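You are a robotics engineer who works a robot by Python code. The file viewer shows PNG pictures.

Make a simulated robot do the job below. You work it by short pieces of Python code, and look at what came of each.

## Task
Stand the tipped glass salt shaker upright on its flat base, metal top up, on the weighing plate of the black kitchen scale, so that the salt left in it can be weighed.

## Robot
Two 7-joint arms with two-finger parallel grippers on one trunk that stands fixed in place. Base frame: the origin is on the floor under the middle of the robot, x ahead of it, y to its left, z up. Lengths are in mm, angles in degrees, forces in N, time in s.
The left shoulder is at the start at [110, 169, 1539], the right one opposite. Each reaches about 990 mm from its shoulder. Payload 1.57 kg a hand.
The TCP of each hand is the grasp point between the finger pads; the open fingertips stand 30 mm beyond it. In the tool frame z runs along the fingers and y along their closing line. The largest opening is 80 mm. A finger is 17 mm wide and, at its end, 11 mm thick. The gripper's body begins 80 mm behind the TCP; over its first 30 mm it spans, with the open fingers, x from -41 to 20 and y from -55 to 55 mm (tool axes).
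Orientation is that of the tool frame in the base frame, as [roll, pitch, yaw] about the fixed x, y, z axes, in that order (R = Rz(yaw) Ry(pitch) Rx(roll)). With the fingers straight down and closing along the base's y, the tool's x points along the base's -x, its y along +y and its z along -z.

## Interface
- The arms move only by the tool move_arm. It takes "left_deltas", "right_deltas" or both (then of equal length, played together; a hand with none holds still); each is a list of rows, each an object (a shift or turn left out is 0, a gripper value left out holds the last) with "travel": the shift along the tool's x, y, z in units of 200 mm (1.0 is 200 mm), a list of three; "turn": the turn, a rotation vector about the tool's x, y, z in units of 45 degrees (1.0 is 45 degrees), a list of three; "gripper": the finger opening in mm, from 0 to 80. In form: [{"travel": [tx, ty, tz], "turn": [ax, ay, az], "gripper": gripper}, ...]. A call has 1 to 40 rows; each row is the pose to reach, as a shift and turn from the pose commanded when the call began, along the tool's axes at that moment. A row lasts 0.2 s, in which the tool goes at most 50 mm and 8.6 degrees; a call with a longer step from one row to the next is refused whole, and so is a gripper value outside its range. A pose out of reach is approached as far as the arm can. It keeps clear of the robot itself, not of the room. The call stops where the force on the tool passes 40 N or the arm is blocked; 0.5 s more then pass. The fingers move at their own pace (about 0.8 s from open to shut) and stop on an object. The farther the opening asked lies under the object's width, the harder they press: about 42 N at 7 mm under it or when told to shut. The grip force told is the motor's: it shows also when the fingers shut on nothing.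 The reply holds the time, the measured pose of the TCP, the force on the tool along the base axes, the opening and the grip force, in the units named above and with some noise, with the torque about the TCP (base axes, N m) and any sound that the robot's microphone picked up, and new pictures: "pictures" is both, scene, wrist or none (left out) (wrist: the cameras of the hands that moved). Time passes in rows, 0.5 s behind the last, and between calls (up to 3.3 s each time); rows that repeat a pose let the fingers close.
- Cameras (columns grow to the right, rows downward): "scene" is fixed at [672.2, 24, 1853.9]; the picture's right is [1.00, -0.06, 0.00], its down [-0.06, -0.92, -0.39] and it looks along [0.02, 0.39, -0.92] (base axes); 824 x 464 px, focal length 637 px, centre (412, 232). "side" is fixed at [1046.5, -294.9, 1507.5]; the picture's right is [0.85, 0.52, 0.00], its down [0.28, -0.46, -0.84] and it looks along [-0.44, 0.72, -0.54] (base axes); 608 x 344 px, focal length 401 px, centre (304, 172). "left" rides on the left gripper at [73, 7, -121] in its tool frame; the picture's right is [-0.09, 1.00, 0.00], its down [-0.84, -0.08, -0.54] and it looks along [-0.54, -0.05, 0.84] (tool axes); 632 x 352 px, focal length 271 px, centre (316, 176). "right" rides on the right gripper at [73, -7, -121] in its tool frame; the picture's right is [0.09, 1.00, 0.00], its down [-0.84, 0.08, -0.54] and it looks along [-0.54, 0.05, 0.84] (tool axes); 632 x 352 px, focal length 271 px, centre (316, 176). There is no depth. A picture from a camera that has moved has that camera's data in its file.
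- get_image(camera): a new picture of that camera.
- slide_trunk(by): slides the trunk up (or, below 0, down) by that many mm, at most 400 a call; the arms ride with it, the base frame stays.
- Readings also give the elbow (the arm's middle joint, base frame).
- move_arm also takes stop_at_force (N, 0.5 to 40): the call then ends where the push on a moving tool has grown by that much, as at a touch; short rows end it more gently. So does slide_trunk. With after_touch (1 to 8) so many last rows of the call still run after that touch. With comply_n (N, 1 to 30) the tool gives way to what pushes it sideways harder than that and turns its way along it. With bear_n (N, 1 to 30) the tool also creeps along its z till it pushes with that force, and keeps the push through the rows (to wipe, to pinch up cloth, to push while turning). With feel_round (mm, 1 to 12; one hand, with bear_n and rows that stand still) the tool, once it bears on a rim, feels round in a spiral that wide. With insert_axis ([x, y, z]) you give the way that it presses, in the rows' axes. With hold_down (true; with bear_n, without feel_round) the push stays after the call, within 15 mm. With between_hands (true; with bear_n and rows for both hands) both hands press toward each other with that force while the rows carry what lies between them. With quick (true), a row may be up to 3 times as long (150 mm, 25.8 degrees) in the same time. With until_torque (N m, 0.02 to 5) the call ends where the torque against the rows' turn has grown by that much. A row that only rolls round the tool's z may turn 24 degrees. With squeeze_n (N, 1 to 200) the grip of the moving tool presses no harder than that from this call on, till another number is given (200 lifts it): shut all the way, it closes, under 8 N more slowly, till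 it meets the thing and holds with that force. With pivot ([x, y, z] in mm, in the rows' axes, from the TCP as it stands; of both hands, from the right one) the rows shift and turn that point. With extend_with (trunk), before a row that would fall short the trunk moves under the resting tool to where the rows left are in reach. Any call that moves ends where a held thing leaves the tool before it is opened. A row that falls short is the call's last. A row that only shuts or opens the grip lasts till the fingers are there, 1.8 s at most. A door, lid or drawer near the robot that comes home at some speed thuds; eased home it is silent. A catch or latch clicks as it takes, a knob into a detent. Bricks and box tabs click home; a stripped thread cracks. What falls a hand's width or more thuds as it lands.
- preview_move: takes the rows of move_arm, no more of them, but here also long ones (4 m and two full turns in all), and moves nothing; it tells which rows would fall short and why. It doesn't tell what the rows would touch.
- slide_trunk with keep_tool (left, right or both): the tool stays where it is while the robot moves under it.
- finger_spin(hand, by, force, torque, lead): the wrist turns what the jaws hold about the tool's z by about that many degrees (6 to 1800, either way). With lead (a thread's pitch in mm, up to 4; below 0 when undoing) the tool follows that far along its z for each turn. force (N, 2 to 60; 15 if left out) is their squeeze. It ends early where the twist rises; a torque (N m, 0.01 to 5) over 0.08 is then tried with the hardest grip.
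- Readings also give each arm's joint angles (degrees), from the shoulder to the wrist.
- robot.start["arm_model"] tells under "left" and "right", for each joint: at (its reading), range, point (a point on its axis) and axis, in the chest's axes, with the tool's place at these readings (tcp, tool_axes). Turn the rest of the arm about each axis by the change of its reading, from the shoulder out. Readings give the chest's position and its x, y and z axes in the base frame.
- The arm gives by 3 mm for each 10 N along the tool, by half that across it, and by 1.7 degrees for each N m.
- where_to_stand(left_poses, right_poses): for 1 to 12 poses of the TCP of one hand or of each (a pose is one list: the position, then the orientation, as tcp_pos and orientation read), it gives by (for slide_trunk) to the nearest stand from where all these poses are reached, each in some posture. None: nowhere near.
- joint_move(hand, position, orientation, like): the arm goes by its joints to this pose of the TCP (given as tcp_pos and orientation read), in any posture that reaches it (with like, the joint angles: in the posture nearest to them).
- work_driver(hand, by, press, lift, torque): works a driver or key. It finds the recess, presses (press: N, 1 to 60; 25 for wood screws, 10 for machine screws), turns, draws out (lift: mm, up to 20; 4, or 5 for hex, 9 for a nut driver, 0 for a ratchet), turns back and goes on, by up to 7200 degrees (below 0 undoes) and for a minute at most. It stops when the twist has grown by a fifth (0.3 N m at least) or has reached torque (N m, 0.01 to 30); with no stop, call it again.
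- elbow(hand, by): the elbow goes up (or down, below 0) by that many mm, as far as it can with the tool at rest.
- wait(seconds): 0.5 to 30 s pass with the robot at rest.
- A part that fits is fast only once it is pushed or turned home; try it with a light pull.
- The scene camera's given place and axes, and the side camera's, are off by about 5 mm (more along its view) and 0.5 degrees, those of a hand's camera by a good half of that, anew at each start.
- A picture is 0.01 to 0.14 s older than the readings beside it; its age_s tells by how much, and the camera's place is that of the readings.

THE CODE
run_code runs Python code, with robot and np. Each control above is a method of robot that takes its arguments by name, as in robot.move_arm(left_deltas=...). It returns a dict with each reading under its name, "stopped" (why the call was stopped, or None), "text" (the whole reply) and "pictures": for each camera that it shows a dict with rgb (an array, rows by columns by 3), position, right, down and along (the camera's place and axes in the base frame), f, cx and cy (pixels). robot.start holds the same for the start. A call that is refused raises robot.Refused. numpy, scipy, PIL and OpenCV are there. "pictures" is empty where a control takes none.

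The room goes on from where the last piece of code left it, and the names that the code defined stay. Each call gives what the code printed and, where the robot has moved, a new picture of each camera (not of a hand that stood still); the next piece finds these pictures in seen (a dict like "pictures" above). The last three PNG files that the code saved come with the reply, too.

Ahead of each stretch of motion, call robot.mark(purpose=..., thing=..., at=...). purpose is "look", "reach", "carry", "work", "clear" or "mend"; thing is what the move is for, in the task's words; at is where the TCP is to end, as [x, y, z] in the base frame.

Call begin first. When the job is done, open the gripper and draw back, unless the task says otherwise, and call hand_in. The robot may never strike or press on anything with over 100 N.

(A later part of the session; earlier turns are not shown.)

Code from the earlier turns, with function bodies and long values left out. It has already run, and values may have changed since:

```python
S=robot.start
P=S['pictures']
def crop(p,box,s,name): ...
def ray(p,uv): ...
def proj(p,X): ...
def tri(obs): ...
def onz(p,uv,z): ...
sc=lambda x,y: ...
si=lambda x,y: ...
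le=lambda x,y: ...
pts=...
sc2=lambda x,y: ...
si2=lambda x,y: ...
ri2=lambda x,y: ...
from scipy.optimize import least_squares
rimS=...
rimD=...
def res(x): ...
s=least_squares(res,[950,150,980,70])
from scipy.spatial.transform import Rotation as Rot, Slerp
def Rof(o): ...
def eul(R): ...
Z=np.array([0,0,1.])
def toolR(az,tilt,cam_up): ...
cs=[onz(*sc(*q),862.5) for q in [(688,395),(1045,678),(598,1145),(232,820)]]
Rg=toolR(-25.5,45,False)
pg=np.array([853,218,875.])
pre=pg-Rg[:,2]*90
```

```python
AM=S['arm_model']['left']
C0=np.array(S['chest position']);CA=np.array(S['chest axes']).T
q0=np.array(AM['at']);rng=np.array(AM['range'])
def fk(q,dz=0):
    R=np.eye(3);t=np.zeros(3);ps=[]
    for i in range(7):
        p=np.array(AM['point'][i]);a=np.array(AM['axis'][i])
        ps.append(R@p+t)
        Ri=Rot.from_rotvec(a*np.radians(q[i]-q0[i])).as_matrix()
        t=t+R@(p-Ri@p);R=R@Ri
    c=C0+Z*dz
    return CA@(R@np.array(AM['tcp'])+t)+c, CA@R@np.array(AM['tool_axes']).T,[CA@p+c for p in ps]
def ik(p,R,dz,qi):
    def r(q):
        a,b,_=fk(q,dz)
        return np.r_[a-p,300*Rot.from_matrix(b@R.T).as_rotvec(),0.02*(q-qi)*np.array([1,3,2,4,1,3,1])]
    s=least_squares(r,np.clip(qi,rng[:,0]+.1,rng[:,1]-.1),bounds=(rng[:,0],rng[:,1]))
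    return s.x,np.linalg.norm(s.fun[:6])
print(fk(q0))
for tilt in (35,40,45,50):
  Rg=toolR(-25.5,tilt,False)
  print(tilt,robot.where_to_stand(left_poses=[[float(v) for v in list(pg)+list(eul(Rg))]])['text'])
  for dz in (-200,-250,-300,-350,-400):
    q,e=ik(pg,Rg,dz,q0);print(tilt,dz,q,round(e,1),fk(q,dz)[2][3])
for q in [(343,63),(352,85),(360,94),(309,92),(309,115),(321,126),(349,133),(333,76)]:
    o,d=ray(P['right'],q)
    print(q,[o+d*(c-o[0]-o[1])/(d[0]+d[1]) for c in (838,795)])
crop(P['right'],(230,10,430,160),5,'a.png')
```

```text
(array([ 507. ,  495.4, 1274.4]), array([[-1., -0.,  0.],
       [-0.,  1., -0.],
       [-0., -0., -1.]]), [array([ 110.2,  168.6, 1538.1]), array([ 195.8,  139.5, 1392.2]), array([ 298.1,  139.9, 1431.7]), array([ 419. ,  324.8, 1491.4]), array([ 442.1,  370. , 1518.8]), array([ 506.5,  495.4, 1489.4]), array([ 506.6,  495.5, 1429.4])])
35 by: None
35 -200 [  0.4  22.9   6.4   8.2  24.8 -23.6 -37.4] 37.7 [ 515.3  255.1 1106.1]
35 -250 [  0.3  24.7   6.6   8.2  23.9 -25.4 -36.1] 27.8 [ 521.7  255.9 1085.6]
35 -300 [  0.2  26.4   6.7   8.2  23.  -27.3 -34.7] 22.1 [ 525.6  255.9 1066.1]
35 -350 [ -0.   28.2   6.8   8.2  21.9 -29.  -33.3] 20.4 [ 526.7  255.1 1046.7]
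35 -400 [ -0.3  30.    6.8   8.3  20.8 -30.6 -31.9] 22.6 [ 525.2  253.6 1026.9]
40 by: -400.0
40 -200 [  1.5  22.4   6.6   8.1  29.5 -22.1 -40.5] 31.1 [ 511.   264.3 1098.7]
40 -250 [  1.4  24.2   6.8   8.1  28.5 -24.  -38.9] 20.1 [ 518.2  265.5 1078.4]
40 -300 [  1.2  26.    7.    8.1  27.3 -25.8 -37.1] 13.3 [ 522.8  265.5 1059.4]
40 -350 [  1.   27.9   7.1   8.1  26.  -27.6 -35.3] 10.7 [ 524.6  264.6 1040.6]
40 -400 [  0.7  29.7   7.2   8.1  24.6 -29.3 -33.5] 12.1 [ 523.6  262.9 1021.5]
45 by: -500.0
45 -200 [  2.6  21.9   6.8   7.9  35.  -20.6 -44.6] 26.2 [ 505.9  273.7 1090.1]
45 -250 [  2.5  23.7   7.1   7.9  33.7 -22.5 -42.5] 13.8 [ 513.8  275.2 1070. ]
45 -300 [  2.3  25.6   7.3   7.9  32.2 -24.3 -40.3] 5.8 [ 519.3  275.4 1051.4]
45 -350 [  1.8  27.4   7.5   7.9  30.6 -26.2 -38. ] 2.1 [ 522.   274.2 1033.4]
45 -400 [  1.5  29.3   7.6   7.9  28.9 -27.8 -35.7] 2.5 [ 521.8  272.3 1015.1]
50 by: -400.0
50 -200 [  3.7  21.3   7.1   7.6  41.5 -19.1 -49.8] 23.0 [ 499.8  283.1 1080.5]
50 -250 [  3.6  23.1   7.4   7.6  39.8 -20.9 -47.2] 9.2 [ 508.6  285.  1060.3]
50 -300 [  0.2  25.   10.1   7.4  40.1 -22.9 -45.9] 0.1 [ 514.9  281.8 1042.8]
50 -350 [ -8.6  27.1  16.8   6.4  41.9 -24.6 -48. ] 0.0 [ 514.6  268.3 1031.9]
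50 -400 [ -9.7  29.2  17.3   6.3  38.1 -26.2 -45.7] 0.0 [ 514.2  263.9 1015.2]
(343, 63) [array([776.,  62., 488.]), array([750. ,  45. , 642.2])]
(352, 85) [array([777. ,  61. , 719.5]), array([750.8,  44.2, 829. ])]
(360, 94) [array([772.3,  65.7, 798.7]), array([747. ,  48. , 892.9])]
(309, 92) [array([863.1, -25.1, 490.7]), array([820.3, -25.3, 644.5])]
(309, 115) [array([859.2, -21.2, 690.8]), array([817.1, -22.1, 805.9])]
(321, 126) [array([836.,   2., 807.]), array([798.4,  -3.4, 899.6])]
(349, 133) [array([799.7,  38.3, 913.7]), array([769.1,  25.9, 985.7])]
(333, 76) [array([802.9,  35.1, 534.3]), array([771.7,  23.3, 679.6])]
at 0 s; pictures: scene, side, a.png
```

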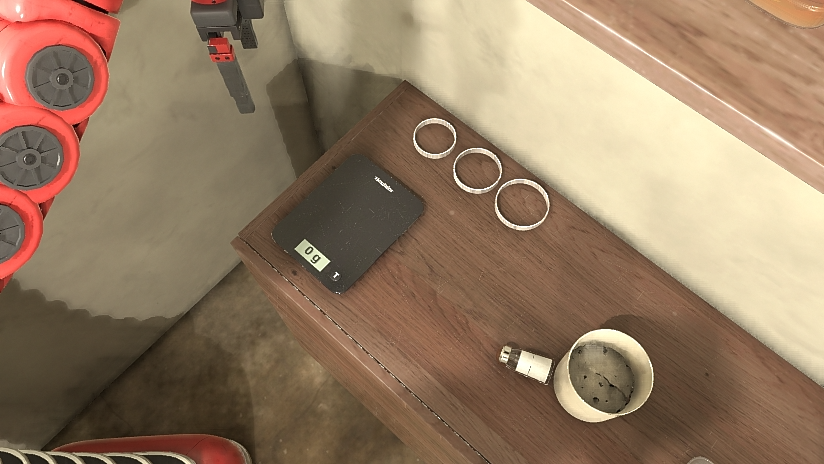

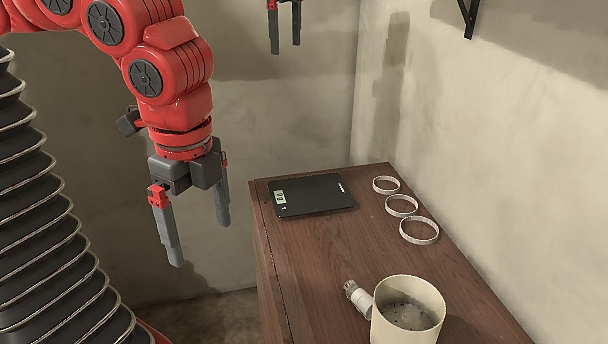

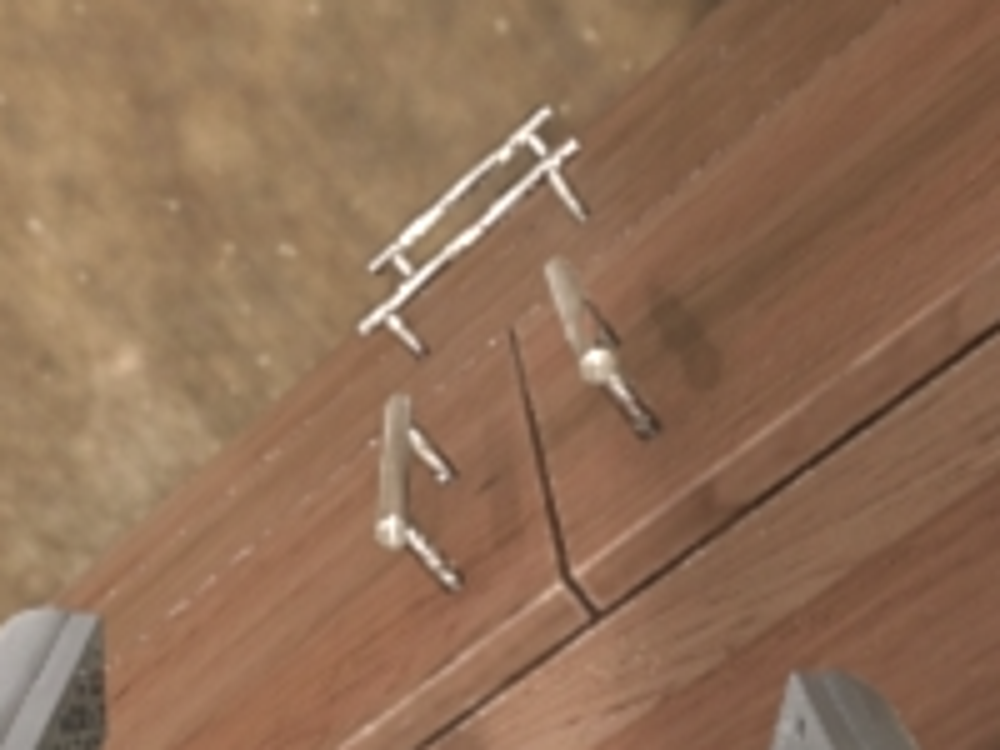

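```python
dz=-340
tilt=51
Rg=toolR(-25.5,tilt,False); pg=np.array([852,218,873.]);pre=pg-Rg[:,2]*90
p0,R0,_=fk(q0,dz)
def sim(pa,Ra,pb,Rb,q,n=10,show=False):
    sl=Slerp([0,1],Rot.from_matrix([Ra,Rb]));em=0
    for s in np.linspace(0,1,n+1)[1:]:
        R=sl(s).as_matrix()
        q,e=ik(pa+(pb-pa)*s,R,dz,q);em=max(em,e)
        if show: print('   ',q,round(e,1),fk(q,dz)[2][3],'capel',np.degrees(np.arcsin(np.clip((R@Rg.T@av)[2],-1,1))).round(0))
    return q,em
av=-np.array([np.cos(np.radians(-25.5)),np.sin(np.radians(-25.5)),0])
q1,e=sim(p0,R0,pre,Rg,q0,show=True)
q2,e=sim(pre,Rg,pg,Rg,q1,4,show=True)
pl=pg+av*40+Z*70
q3,e=sim(pg,Rg,pl,Rg,q2,3)
for az in (20,40,60,80,100):
    Rp=toolR(az,90-tilt,True); pp=np.array([595,482,912.])-np.array([np.cos(np.radians(az)),np.sin(np.radians(az)),0])*11
    print(az,np.degrees(Rot.from_matrix(Rg.T@Rp).magnitude()))
    q4,e=sim(pl,Rg,pp+Z*40,Rp,q3,8,show=True)
    q5,e=sim(pp+Z*40,Rp,pp,Rp,q4,1,show=True)
    q6,e=sim(pp,Rp,pp-Rp[:,2]*110,Rp,q5,1,show=True)
print(proj(P['side'],P['right']['position']))
```

```text
[-20.9  37.   36.    5.9 -17.6 -39.  -61.2] 8.0 [ 423.7  315.2 1147. ] capel 46.0
    [-22.4  37.   36.    6.  -12.5 -38.9 -59.8] 11.7 [ 427.6  306.6 1147. ] capel 41.0
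    [-23.8  37.   36.    5.5  -7.3 -37.8 -58.5] 15.7 [ 430.8  299.  1147. ] capel 36.0
    [-25.   37.   36.    4.8  -2.3 -36.3 -57.8] 18.0 [ 433.5  292.1 1147. ] capel 31.0
    [-26.1  37.   36.    3.9   2.6 -34.4 -57.9] 18.2 [ 435.9  285.8 1147. ] capel 25.0
    [-27.1  37.   36.    2.8   7.5 -32.1 -59.1] 16.0 [ 437.8  280.3 1147. ] capel 20.0
    [-27.9  37.   36.    1.5  12.4 -29.6 -61.6] 11.0 [ 439.4  275.5 1147. ] capel 15.0
    [-28.7  37.   36.    0.   17.7 -26.9 -65.5] 2.8 [ 440.7  271.3 1147. ] capel 10.0
    [-28.4  35.4  35.4  -0.3  27.5 -25.5 -69. ] 0.0 [ 450.1  265.6 1135.5] capel 5.0
    [-26.6  33.3  33.5  -0.3  38.6 -24.4 -72.3] 0.0 [ 463.8  262.  1120. ] capel 0.0
    [-23.5  31.7  30.6   0.1  42.5 -23.8 -70.4] 0.0 [ 477.4  261.7 1106.1] capel 0.0
    [-19.8  30.3  27.2   0.8  45.1 -23.3 -67.3] 0.0 [ 490.6  262.6 1090.6] capel 0.0
    [-15.   29.   22.8   2.   46.1 -22.7 -62.5] 0.0 [ 503.1  265.4 1072.8] capel 0.0
    [ -7.6  27.6  16.3   4.1  43.9 -22.5 -54.3] 0.0 [ 514.6  271.7 1049. ] capel 0.0
20 148.26115215776352
    [-21.2  33.8  29.3   1.4  31.2 -27.1 -81.5] 0.0 [ 473.   271.  1130.6] capel 7.0
    [-22.   35.1  30.8   1.8  22.8 -29.1 -99.4] 0.0 [ 462.4  276.7 1141.7] capel 15.0
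    [ -24.3   36.5   32.7    2.2   13.4  -30.3 -118.2] 0.0 [ 450.9  277.2 1151.2] capel 26.0
    [ -28.8   37.    36.     4.     6.6  -32.  -137.8] 1.7 [ 441.   270.4 1147. ] capel 37.0
    [ -27.8   37.    36.     4.9    1.8  -32.7 -156.6] 17.0 [ 439.1  276.3 1147. ] capel 50.0
    [ -27.8   37.    36.     5.7   -3.5  -32.6 -172. ] 39.4 [ 439.2  276.  1147. ] capel 63.0
    [  85.1   37.   -36.     4.7   16.4  -26.8 -149.2] 4.1 [ 311.5  393.1 1147. ] capel 76.0
    [  90.3   37.   -36.     4.3   17.6  -25.2 -171.7] 24.1 [ 290.6  410.2 1147. ] capel 90.0
    [  87.    37.   -36.     0.6   16.1  -20.5 -172. ] 21.9 [ 304.2  399.4 1147. ] capel 90.0
    [  98.8   37.   -36.    10.7   25.7  -34.4 -169.3] 62.5 [ 252.8  434.3 1147. ] capel 90.0
40 135.01943717667865
    [-20.5  34.   28.2   1.4  28.7 -27.3 -77.2] 0.0 [ 476.   268.8 1134.1] capel 8.0
    [-20.9  35.4  28.7   1.7  18.5 -29.2 -91.5] 0.0 [ 468.4  271.8 1148.6] capel 17.0
    [ -22.9   36.9   29.8    1.8    7.2  -30.1 -107. ] 0.0 [ 459.6  269.4 1161.9] capel 28.0
    [ -29.7   37.    33.9    4.3   -0.8  -32.2 -124.3] 0.0 [ 452.2  253.5 1152.5] capel 40.0
    [ -33.1   37.    36.     5.8   -7.7  -32.8 -141.8] 6.9 [ 447.7  245.1 1147. ] capel 52.0
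    [ -32.9   37.    36.     6.1  -13.6  -32.1 -158.2] 24.9 [ 447.4  246.8 1147. ] capel 64.0
    [ -32.5   37.    36.     5.8  -18.9  -30.2 -172. ] 48.2 [ 446.9  248.8 1147. ] capel 77.0
    [ -34.6   37.    36.     1.7  -31.3  -22.2 -172. ] 90.6 [ 449.5  236.8 1147. ] capel 90.0
    [ -29.4   37.    36.    -2.7  -29.8  -16.4 -172. ] 75.3 [ 442.1  266.8 1147. ] capel 90.0
    [ -44.    37.    36.     7.4  -38.4  -30.6 -172. ] 138.6 [ 456.1  180.  1147. ] capel 90.0
60 122.63120622068509
    [-19.9  34.1  27.3   1.5  26.9 -27.4 -73.1] 0.0 [ 478.7  267.1 1136.5] capel 9.0
    [-19.4  35.4  26.8   1.8  15.7 -29.5 -83.7] 0.0 [ 474.2  268.6 1152.5] capel 19.0
    [-20.5  36.7  26.8   1.8   3.9 -30.6 -95.6] 0.0 [ 468.9  264.6 1167.1] capel 30.0
    [ -26.4   37.    29.8    3.5   -6.4  -32.3 -110. ] 0.0 [ 464.7  248.1 1162.9] capel 41.0
    [ -32.9   37.    33.3    5.2  -15.5  -32.8 -125.9] 0.0 [ 459.   230.2 1154.2] capel 53.0
    [ -37.8   37.    36.     6.1  -23.2  -31.8 -141.2] 4.4 [ 452.8  217.7 1147. ] capel 65.0
    [ -37.8   37.    36.     5.6  -30.2  -29.7 -153. ] 23.4 [ 452.8  217.5 1147. ] capel 78.0
    [ -36.9   37.    36.     4.3  -36.2  -26.4 -162.6] 46.5 [ 452.   223.2 1147. ] capel 90.0
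    [ -35.1   37.    36.    -0.7  -40.1  -20.4 -151.1] 42.0 [ 450.1  233.7 1147. ] capel 90.0
    [ -46.8   37.    36.    11.2  -43.8  -35.2 -172. ] 72.7 [ 456.3  163.2 1147. ] capel 90.0
80 111.49258496169988
    [-19.2  34.2  26.5   1.7  25.6 -27.6 -69.1] 0.0 [ 481.  266. 1138.] capel 10.0
    [-17.7  35.3  24.9   2.1  14.1 -30.  -76.1] 0.0 [ 479.5  267.2 1154.1] capel 20.0
    [-17.4  36.3  23.8   2.1   2.6 -31.5 -84.7] 0.0 [ 478.1  263.2 1167.8] capel 31.0
    [-19.4  37.   24.    2.1  -9.1 -32.2 -94.7] 0.0 [ 476.1  253.3 1176.2] capel 43.0
    [ -25.2   37.    26.7    3.2  -20.1  -32.9 -107.1] 0.0 [ 474.6  234.7 1170.3] capel 54.0
    [ -31.4   37.    29.9    3.8  -30.5  -32.  -119.4] 0.0 [ 470.1  217.1 1162.8] capel 66.0
    [ -38.    37.    33.7    4.1  -39.5  -29.8 -130.9] 0.0 [ 461.6  201.8 1153.1] capel 78.0
    [ -41.3   37.    36.     3.1  -47.8  -26.6 -137.9] 8.3 [ 455.2  196.5 1147. ] capel 90.0
    [ -39.7   37.    36.    -0.6  -50.2  -22.9 -127.6] 4.3 [ 454.3  206.2 1147. ] capel 90.0
    [ -51.5   37.    36.     7.5  -53.   -32.3 -143.3] 22.9 [ 454.6  134.7 1147. ] capel 90.0
100 102.10175554624321
    [-18.6  34.2  25.8   1.8  24.8 -27.7 -65.4] 0.0 [ 482.9  265.4 1138.8] capel 11.0
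    [-15.9  35.1  23.2   2.3  13.4 -30.5 -68.8] 0.0 [ 484.1  267.4 1153.9] capel 21.0
    [-13.8  35.6  20.8   2.7   2.9 -32.7 -74.1] 0.0 [ 486.2  265.5 1165. ] capel 33.0
    [-12.8  36.   19.    2.6  -7.8 -34.  -80.8] 0.0 [ 488.2  259.6 1173.1] capel 44.0
    [-13.5  36.4  18.2   1.9 -18.8 -34.1 -88.1] 0.0 [ 489.2  250.4 1179.1] capel 55.0
    [-15.9  36.7  18.8   0.8 -30.1 -33.2 -94.9] 0.0 [ 488.7  239.3 1182.5] capel 67.0
    [ -20.    36.9   20.9   -0.6  -41.7  -31.3 -100.3] 0.0 [ 486.5  227.7 1181.7] capel 78.0
    [ -25.6   36.9   24.4   -1.9  -53.4  -28.9 -104.2] 0.0 [ 482.4  216.6 1174. ] capel 90.0
    [ -25.9   35.    25.4   -2.1  -49.6  -27.3 -101.7] 0.0 [ 489.8  216.4 1149.5] capel 90.0
    [ -37.6   37.    26.4    2.3  -56.9  -33.5 -111. ] 0.0 [ 480.8  152.5 1171. ] capel 90.0
[137.2 128.4]
at 0 s; pictures: none, as the robot has not moved
```

```python
def rows_for(poses,pc,Rc,grips=None):
    rows=[]
    for i,(p,R) in enumerate(poses):
        r={'travel':[float(v) for v in Rc.T@(p-pc)/200],'turn':[float(v) for v in np.degrees(Rot.from_matrix(Rc.T@R).as_rotvec())/45]}
        if grips is not None and grips[i] is not None: r['gripper']=float(grips[i])
        rows.append(r)
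    return rows
pc=np.array(S['left_tcp_pos']);Rc=Rof(S['left_orientation'])
for t in (48,51,54):
  for out in (0,10,20,30):
    Rg=toolR(-25.5,t,False)
    print(t,out,robot.where_to_stand(left_poses=[[float(v) for v in list(pg+[out,0,0])+list(eul(Rg))]])['text'])
Rg=toolR(-25.5,51,False)
print(robot.preview_move(left_deltas=rows_for([(pre,Rg),(pg,Rg)],pc,Rc))['text'])
crop(P['side'],(105,95,165,150),14,'a.png')
p=P['side'];Rr=Rof(S['right_orientation']);pr=np.array(S['right_tcp_pos'])
for q in [(78,207),(130,284),(130,175),(168,240),(190,150),(140,130)]:
    o,d=ray(p,(100+q[0]/5,80+q[1]/5));o=Rr.T@(o-pr);d=Rr.T@d
    print(q,[o+d*(y-o[1])/d[1] for y in (-30,-20,0,15)])
```

```text
48 0 by: -400.0
48 10 by: -500.0
48 20 by: -500.0
48 30 by: -400.0
51 0 by: -400.0
51 10 by: -500.0
51 20 by: -500.0
51 30 by: -400.0
54 0 by: -400.0
54 10 by: -500.0
54 20 by: -500.0
54 30 by: -500.0
left hand would fall short: row 1, 2 (row 1: joint 2, 3, 6 at its end (1 is at the shoulder); short by 491.0 mm and 56.0 degrees; the last pose is in reach with the trunk moved by -200.0 mm; with extend_with the robot looks for a place from which the rows are in reach)
(78, 207) [array([  75.9,  -30. , -140.7]), array([  92.5,  -20. , -132.4]), array([ 125.5,    0. , -115.9]), array([ 150.3,   15. , -103.5])]
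(130, 284) [array([  63.7,  -30. , -124. ]), array([  79.8,  -20. , -115. ]), array([111.8,   0. , -97.1]), array([135.8,  15. , -83.7])]
(130, 175) [array([  52.7,  -30. , -154.4]), array([  68.3,  -20. , -146.7]), array([  99.4,    0. , -131.3]), array([ 122.8,   15. , -119.7])]
(168, 240) [array([  44.8,  -30. , -140.4]), array([  60.1,  -20. , -132.1]), array([  90.6,    0. , -115.5]), array([ 113.4,   15. , -103.1])]
(190, 150) [array([  28.9,  -30. , -166. ]), array([  43.5,  -20. , -158.7]), array([  72.7,    0. , -144.3]), array([  94.7,   15. , -133.4])]
(140, 130) [array([  44.8,  -30. , -167. ]), array([  60. ,  -20. , -159.8]), array([  90.6,    0. , -145.4]), array([ 113.4,   15. , -134.6])]
at 0 s; pictures: scene, side, a.png
```

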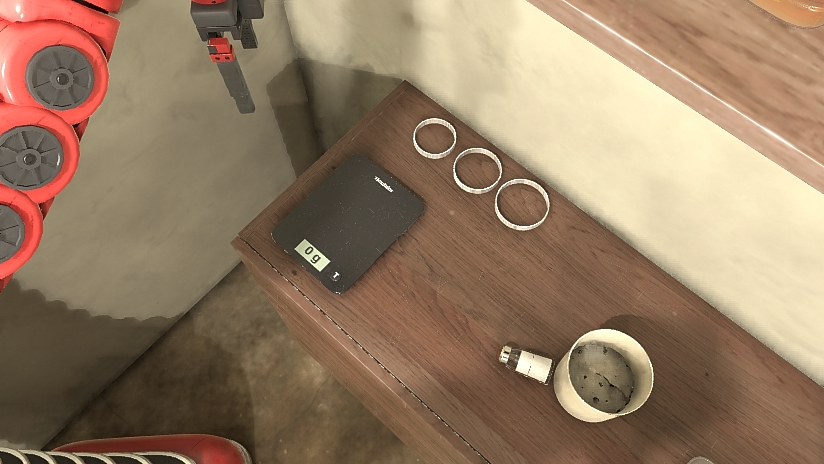

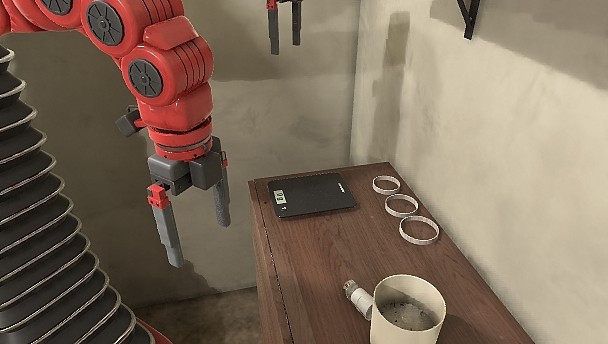

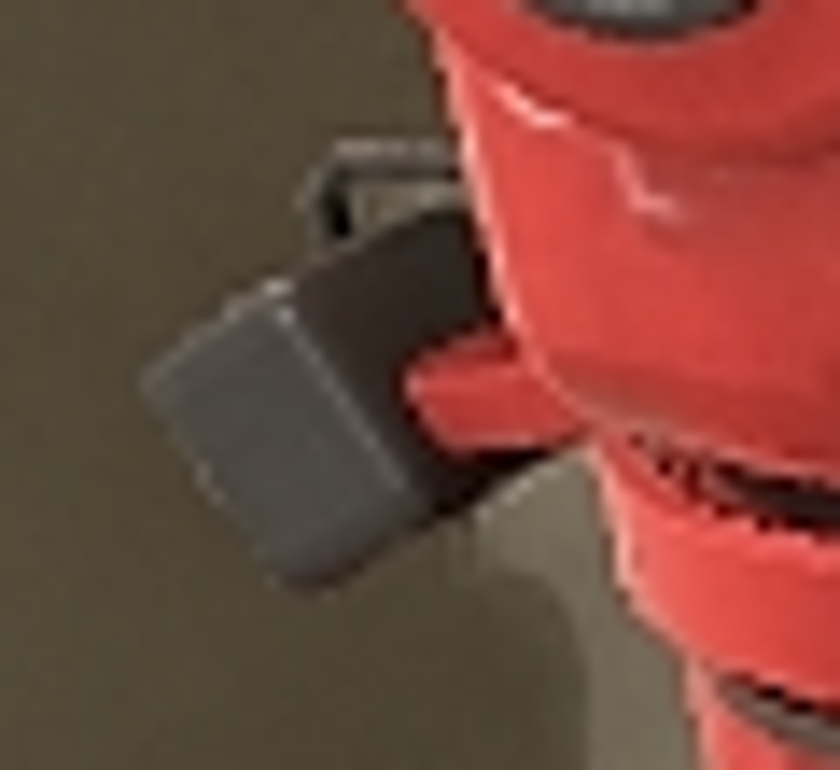

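```python
def hv(az): return np.array([np.cos(np.radians(az)),np.sin(np.radians(az)),0])
def bez(ps,s):
    ps=[np.array(p,float) for p in ps]
    while len(ps)>1: ps=[a+(b-a)*s for a,b in zip(ps[:-1],ps[1:])]
    return ps[0]
def seg(ps,Ra,Rb,n):
    sl=Slerp([0,1],Rot.from_matrix([Ra,Rb]))
    return [(bez(ps,s),sl(s).as_matrix()) for s in np.linspace(0,1,n+1)[1:]]
for dz_ in (-200,-260,-320):
 for t in (45,50):
  for az in (60,95):
    Rg=toolR(-25.5,t,False);pre=pg-Rg[:,2]*90
    Rp=toolR(az,90-t,True); pp=np.array([595,482,912.])-hv(az)*11
    ps=pc+Z*dz_
    path=seg([ps,(ps+pre)/2+[70,30,0],pre],Rc,Rg,12)+seg([pre,pg],Rg,Rg,3)+seg([pg,pl],Rg,Rg,2)+seg([pl,pp+Z*40],Rg,Rp,16)+seg([pp+Z*40,pp],Rp,Rp,1)+seg([pp,pp-Rp[:,2]*110],Rp,Rp,3)
    path=[(p-Z*dz_,R) for p,R in path]
    print(dz_,t,az,robot.preview_move(left_deltas=rows_for(path,pc,Rc))['text'])
```

```text
-200 45 60 left hand would fall short: row 37 (row 37: joint 3, 6 at its end (1 is at the shoulder); short by 28.0 mm and 0.0 degrees; another posture of the arm reaches the last pose; with extend_with the robot looks for a place from which the rows are in reach)
-200 45 95 every row is in reach
-200 50 60 left hand would fall short: row 37 (row 37: joint 3, 6 at its end (1 is at the shoulder); short by 34.0 mm and 0.0 degrees; another posture of the arm reaches the last pose; with extend_with the robot looks for a place from which the rows are in reach)
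-200 50 95 every row is in reach
-260 45 60 left hand would fall short: row 36, 37 (row 36: joint 3, 6 at its end (1 is at the shoulder); short by 32.0 mm and 0.0 degrees; another posture of the arm reaches the last pose; with extend_with the robot looks for a place from which the rows are in reach)
-260 45 95 every row is in reach
-260 50 60 left hand would fall short: row 35, 36, 37 (row 35: joint 3, 6 at its end (1 is at the shoulder); short by 4.0 mm and 0.0 degrees; another posture of the arm reaches the last pose; with extend_with the robot looks for a place from which the rows are in reach)
-260 50 95 every row is in reach
-320 45 60 left hand would fall short: row 29, 30, 31, 32, 33, 34, 35, 36, 37 (row 29: joint 3, 6 at its end (1 is at the shoulder); short by 16.0 mm and 6.0 degrees; another posture of the arm reaches the last pose; with extend_with the robot looks for a place from which the rows are in reach)
-320 45 95 every row is in reach
-320 50 60 left hand would fall short: row 29, 30, 31, 32, 33, 34, 35, 36, 37 (row 29: joint 3, 6 at its end (1 is at the shoulder); short by 11.0 mm and 4.0 degrees; another posture of the arm reaches the last pose; with extend_with the robot looks for a place from which the rows are in reach)
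-320 50 95 every row is in reach
at 0 s; pictures: scene, side
```

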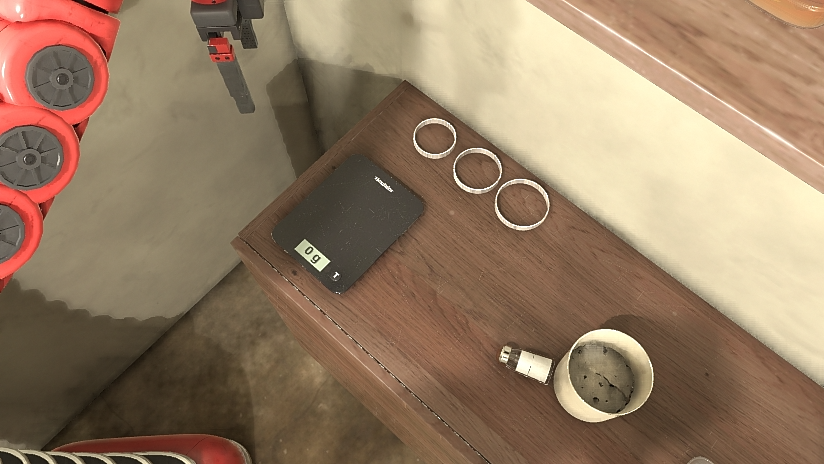

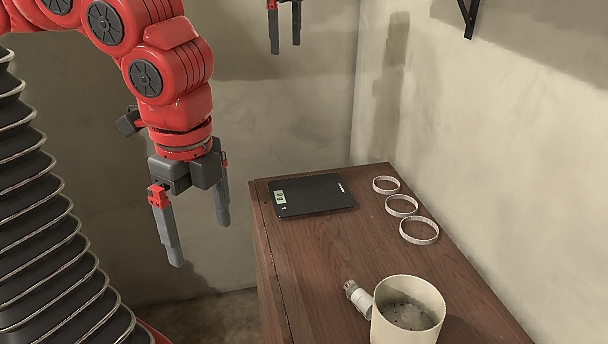

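```python
TILT=47
Rg=toolR(-25.5,TILT,False);pg=np.array([852,218,874.]);pre=pg-Rg[:,2]*85
robot.mark(purpose='reach',thing='glass salt shaker',at=[float(v) for v in pg])
r=robot.slide_trunk(by=-260);print(r['text'])
L1=robot.get_image(camera='left');P1=L1['pictures']['left']
R1=robot.get_image(camera='right')['pictures']['right']
def ease(n): 
    u=np.linspace(0,1,n+1)[1:];return 0.5*u+0.5*(3*u**2-2*u**3)
def seg(ps,Ra,Rb,n):
    sl=Slerp([0,1],Rot.from_matrix([Ra,Rb]))
    return [(bez(ps,s),sl(min(s,1)).as_matrix()) for s in ease(n)]
def cur(r): return np.array(r['left_tcp_pos']),Rof(r['left_orientation'])
pc,Rc=cur(r)
path=seg([pc,(pc+pre)/2+[50,20,10],pre],Rc,Rg,13)
rows=rows_for(path,pc,Rc)
pv=robot.preview_move(left_deltas=rows)['text'];print(pv)
if 'every row' in pv and not r['stopped']:
    r=robot.move_arm(left_deltas=rows);print(r['text'])
```

```text
t: 3.7
left_tcp_pos: [511.7, 497.8, 1013.2]
left_orientation: [-179.8, -0.1, 180.0]
left_contact_force: [-0.2, 0.3, 0.2]
left_moment: [0.02, 0.0, -0.02]
left_finger_gap: 79.9
left_gripper_force: 0.1
left_joint angles: [-18.6, 37.3, 35.4, 5.7, -23.7, -39.5, -62.6]
left_elbow: [418.1, 324.3, 1230.8]
right_tcp_pos: [713.4, -19.8, 904.6]
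right_orientation: [-180.0, -0.2, -179.9]
right_contact_force: [0.0, -0.2, 0.5]
right_moment: [0.0, 0.0, 0.01]
right_finger_gap: 80.1
right_gripper_force: 0.0
right_joint angles: [-20.6, 32.9, 4.6, 0.2, -1.4, -33.1, 11.3]
right_elbow: [519.3, -60.1, 1179.6]
trunk travel left (down, up): [-593.0, 297.0]
chest position: [4.6, 2.1, 1194.4]
chest axes: [[1.0, 0.0, -0.0032], [0.0, 1.0, -0.001], [0.0032, 0.001, 1.0]]
every row is in reach
t: 7.6
left_tcp_pos: [794.8, 244.3, 930.5]
left_orientation: [179.9, 47.0, 154.5]
left_contact_force: [-0.7, 0.3, 0.1]
left_moment: [-0.02, 0.01, -0.05]
left_finger_gap: 79.9
left_gripper_force: 0.1
left_joint angles: [-11.7, 19.5, 24.6, 14.0, 57.8, -28.0, -36.2]
left_elbow: [446.2, 282.5, 1035.1]
right_tcp_pos: [714.1, -20.3, 903.4]
right_orientation: [180.0, -0.3, -179.9]
right_contact_force: [0.3, 0.2, 0.0]
right_moment: [0.01, 0.01, -0.01]
right_finger_gap: 80.1
right_gripper_force: 0.1
right_joint angles: [-20.4, 33.2, 4.4, -0.2, -1.5, -32.8, 11.3]
right_elbow: [521.8, -60.0, 1175.7]
left joints allow a turn about the tool's z of: [140.0, -230.0]
trunk travel left (down, up): [-593.0, 297.0]
chest position: [4.3, 1.0, 1192.4]
chest axes: [[1.0, 0.0, -0.0036], [0.0, 1.0, -0.0007], [0.0036, 0.0007, 1.0]]
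at 8 s; pictures: scene, right, left, side
```

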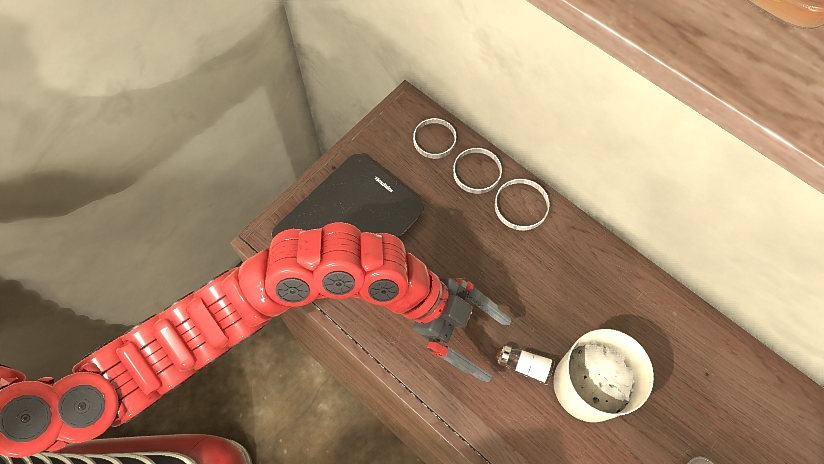

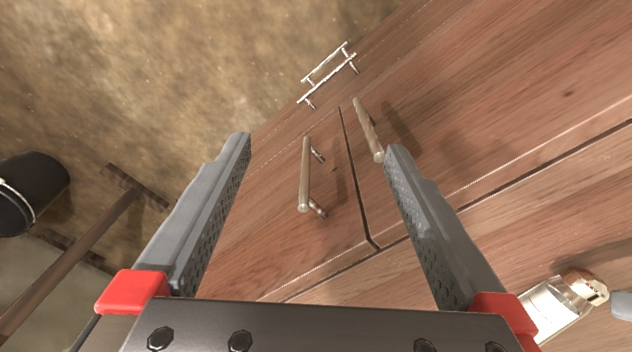

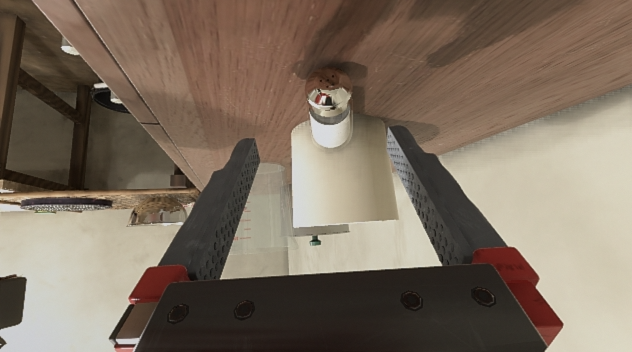

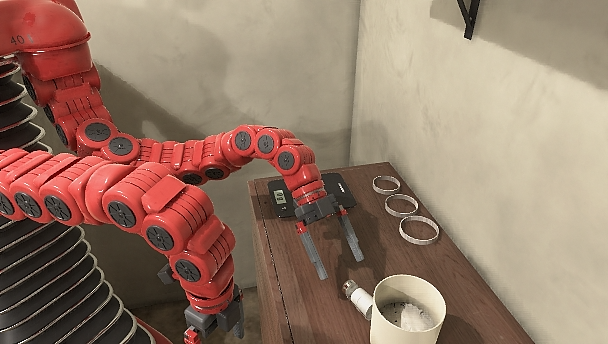

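```python
Q=dict(seen); r2=r
for k,p in Q.items(): print(k,p['position'],np.round(p['along'],4).tolist())
crop(Q['left'],(275,45,385,165),9,'a.png')
crop(Q['right'],(500,250,632,352),9,'b.png')
crop(Q['scene'],(440,290,580,400),8,'c.png')
```

```text
scene [ 672.2   24.  1853.9] [0.0238, 0.3921, -0.9196]
right [ 640.8  -27.5 1024.9] [0.5343, 0.0514, -0.8437]
left [671.5 309.2 960. ] [0.8664, -0.4664, -0.1785]
side [1046.5 -294.9 1507.5] [-0.4404, 0.7157, -0.5421]
at 8 s; pictures: a.png, b.png, c.png
```

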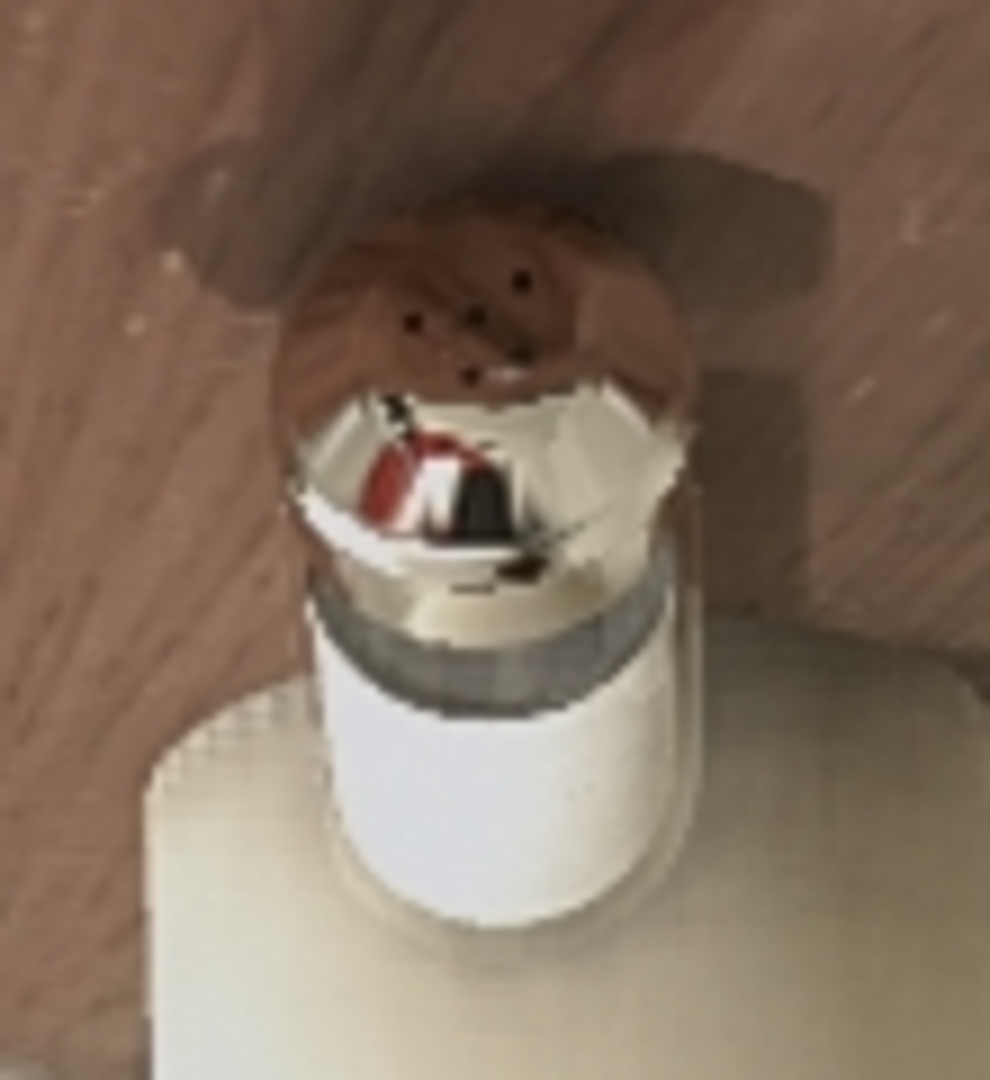

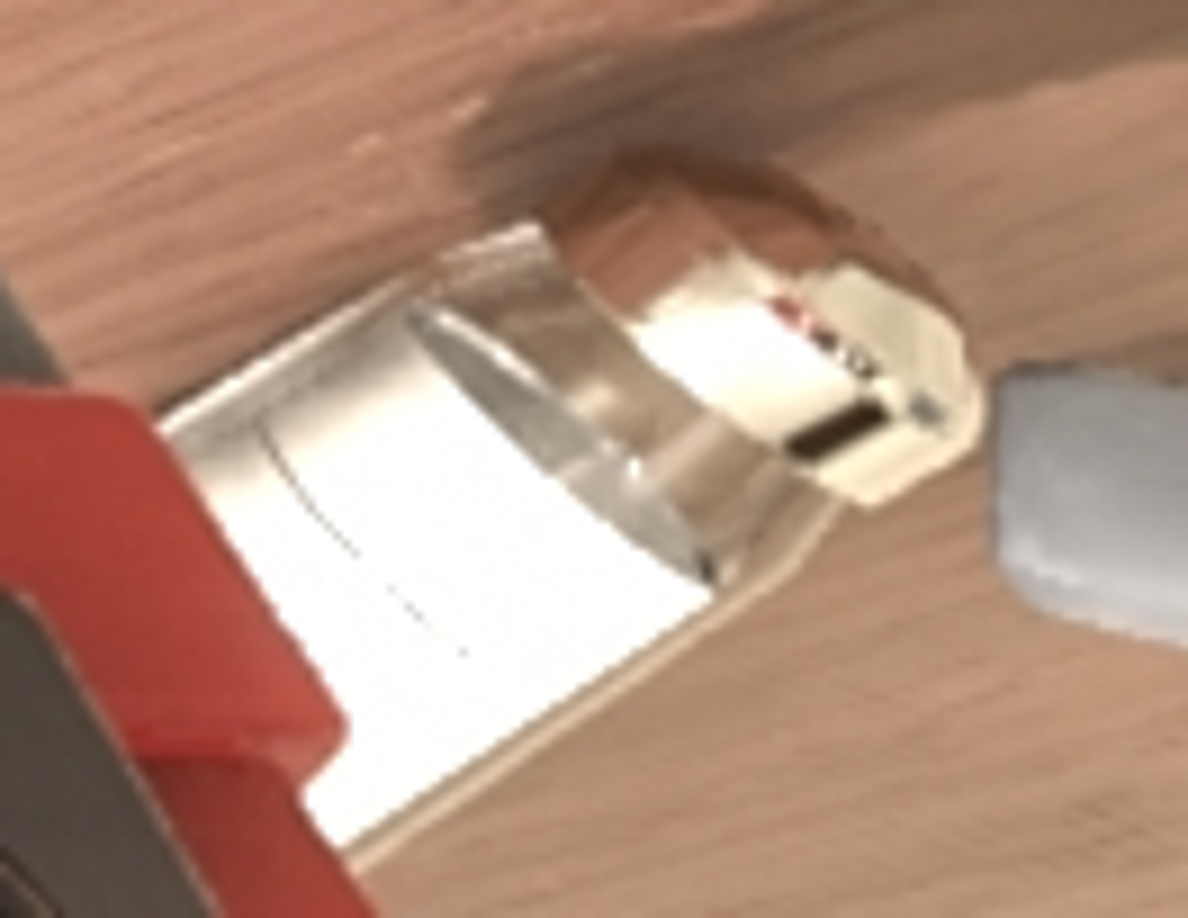

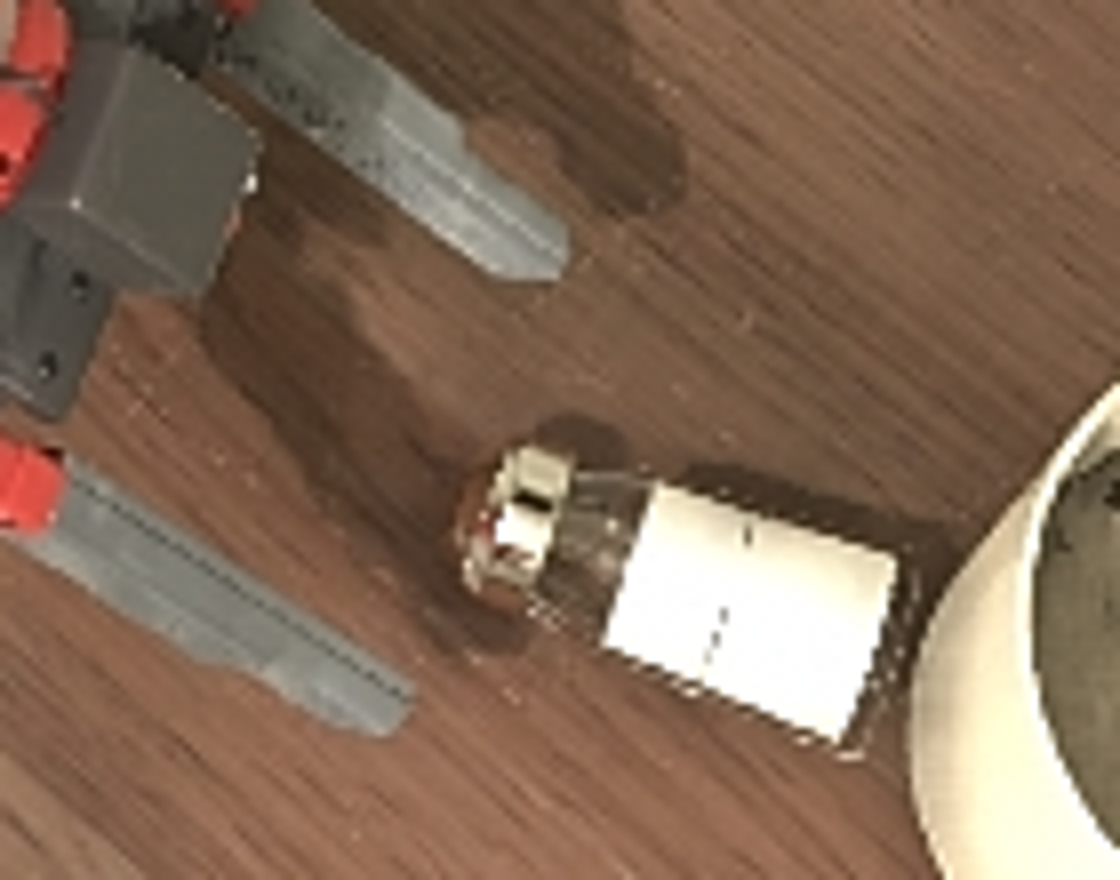

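```python
crop(P1,(0,0,632,352),2,'a.png')
crop(Q['side'],(285,210,405,330),8,'b.png')
print(P1['position'])
```

```text
[ 436.5  504.9 1133.5]
at 8 s; pictures: a.png, b.png
```

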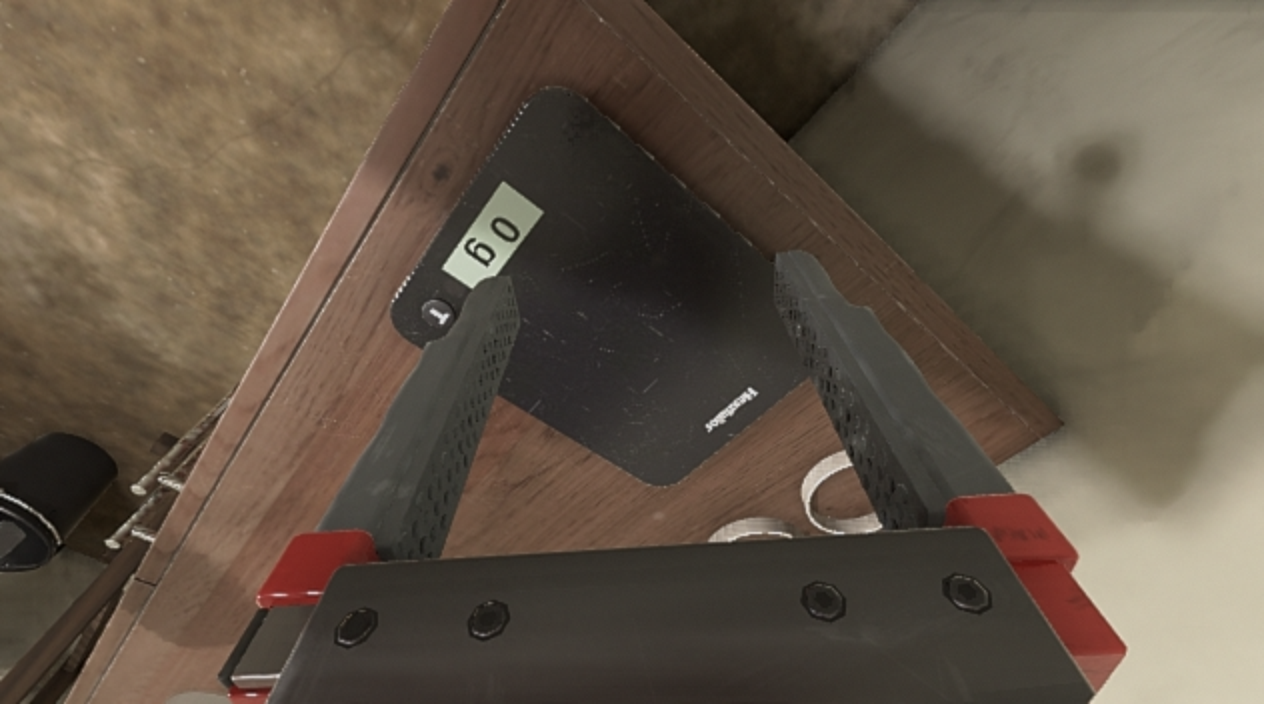

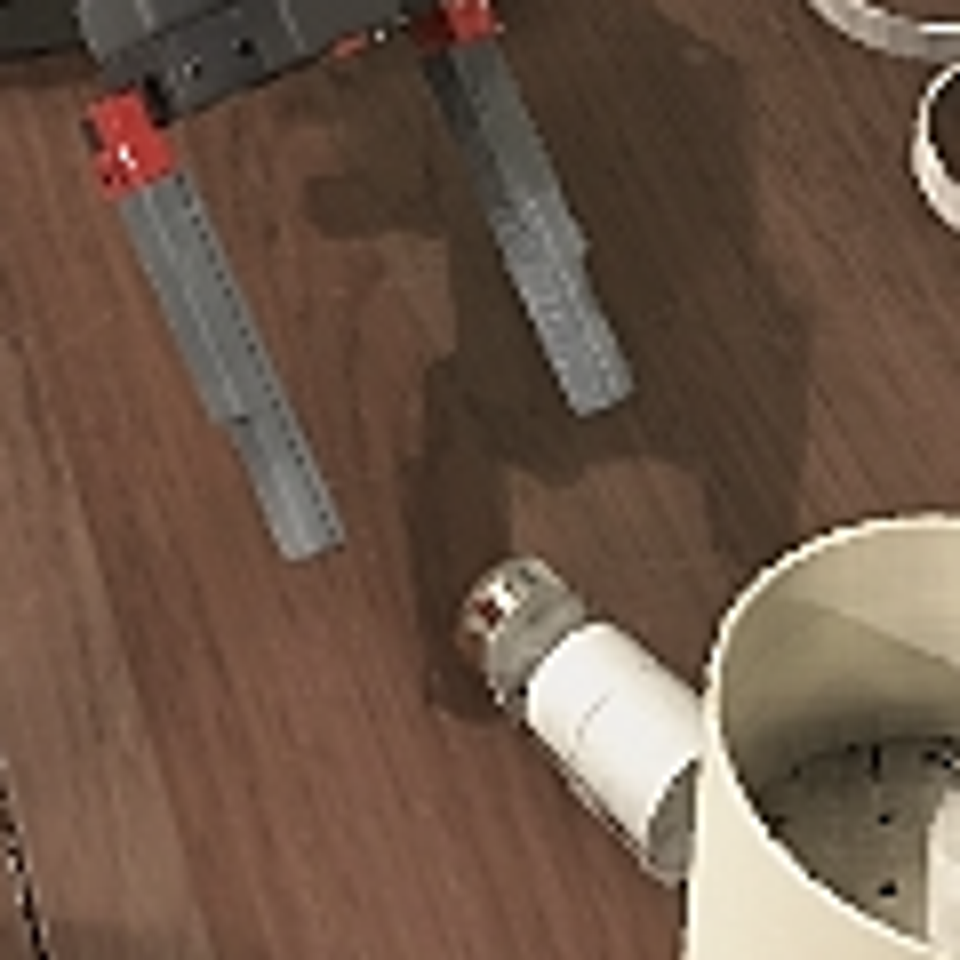

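```python
crop(P1,(190,70,300,185),9,'a.png')
crop(Q['left'],(225,115,425,175),6,'b.png')
pt,Rt=cur(r2)
for sy in (-1,1):
    for sx in (-1,1):
        X=pt+Rt@np.array([sx*8.5,sy*40,30])
        print(sy,sx,(proj(Q['scene'],X)-[440,290])*8,(proj(Q['side'],X)-[285,210])*8,(proj(Q['left'],X)-[225,115])*6,(proj(Q['right'],X)-[500,250])*9)
lq=lambda x,y:(Q['left'],(275+x/9,45+y/9))
rq=lambda x,y:(Q['right'],(500+x/9,250+y/9))
sq=lambda x,y:(Q['scene'],(440+x/8,290+y/8))
dq=lambda x,y:(Q['side'],(285+x/8,210+y/8))
for q in [(172,260),(135,325),(80,200),(912,222),(865,390),(215,185)]: print('L',q,onz(*lq(*q),843))
for q in [(465,108),(365,143),(580,68),(225,152)]: print('R',q,onz(*rq(*q),843))
for q in [(512,695),(490,668),(745,320),(680,418),(135,410),(112,350),(430,612),(388,580)]: print('S',q,onz(*sq(*q),843))
```

```text
-1 -1 [430.9 645.2] [356.9 522.9] [190.6 269.3] [1012.7  560.4]
-1 1 [363.9 634.5] [327.6 528.3] [155.7 123.5] [1016.6  339.2]
1 -1 [569.7 249.8] [611.8 392.7] [944.1 209.2] [1527.6  832.1]
1 1 [502.8 244.8] [579.2 400.2] [951.3  56.4] [1518.8  626.9]
L (172, 260) [836.5 207.2 843. ]
L (135, 325) [843.4 198.6 843. ]
L (80, 200) [824.6 206.  843. ]
L (912, 222) [868.8 263.2 843. ]
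L (865, 390) [895.8 250.4 843. ]
L (215, 185) [829.2 216.3 843. ]
R (465, 108) [835.2 227.1 843. ]
R (365, 143) [841.8 219.2 843. ]
R (580, 68) [827.8 236.  843. ]
R (225, 152) [844.7 204.3 843. ]
S (512, 695) [827.8 199.1 843. ]
S (490, 668) [824.  204.6 843. ]
S (745, 320) [883.6 271.  843. ]
S (680, 418) [867.9 251.9 843. ]
S (135, 410) [758.8 260.1 843. ]
S (112, 350) [755.2 272.6 843. ]
S (430, 612) [813.5 216.3 843. ]
S (388, 580) [805.9 223.1 843. ]
at 8 s; pictures: a.png, b.png
```

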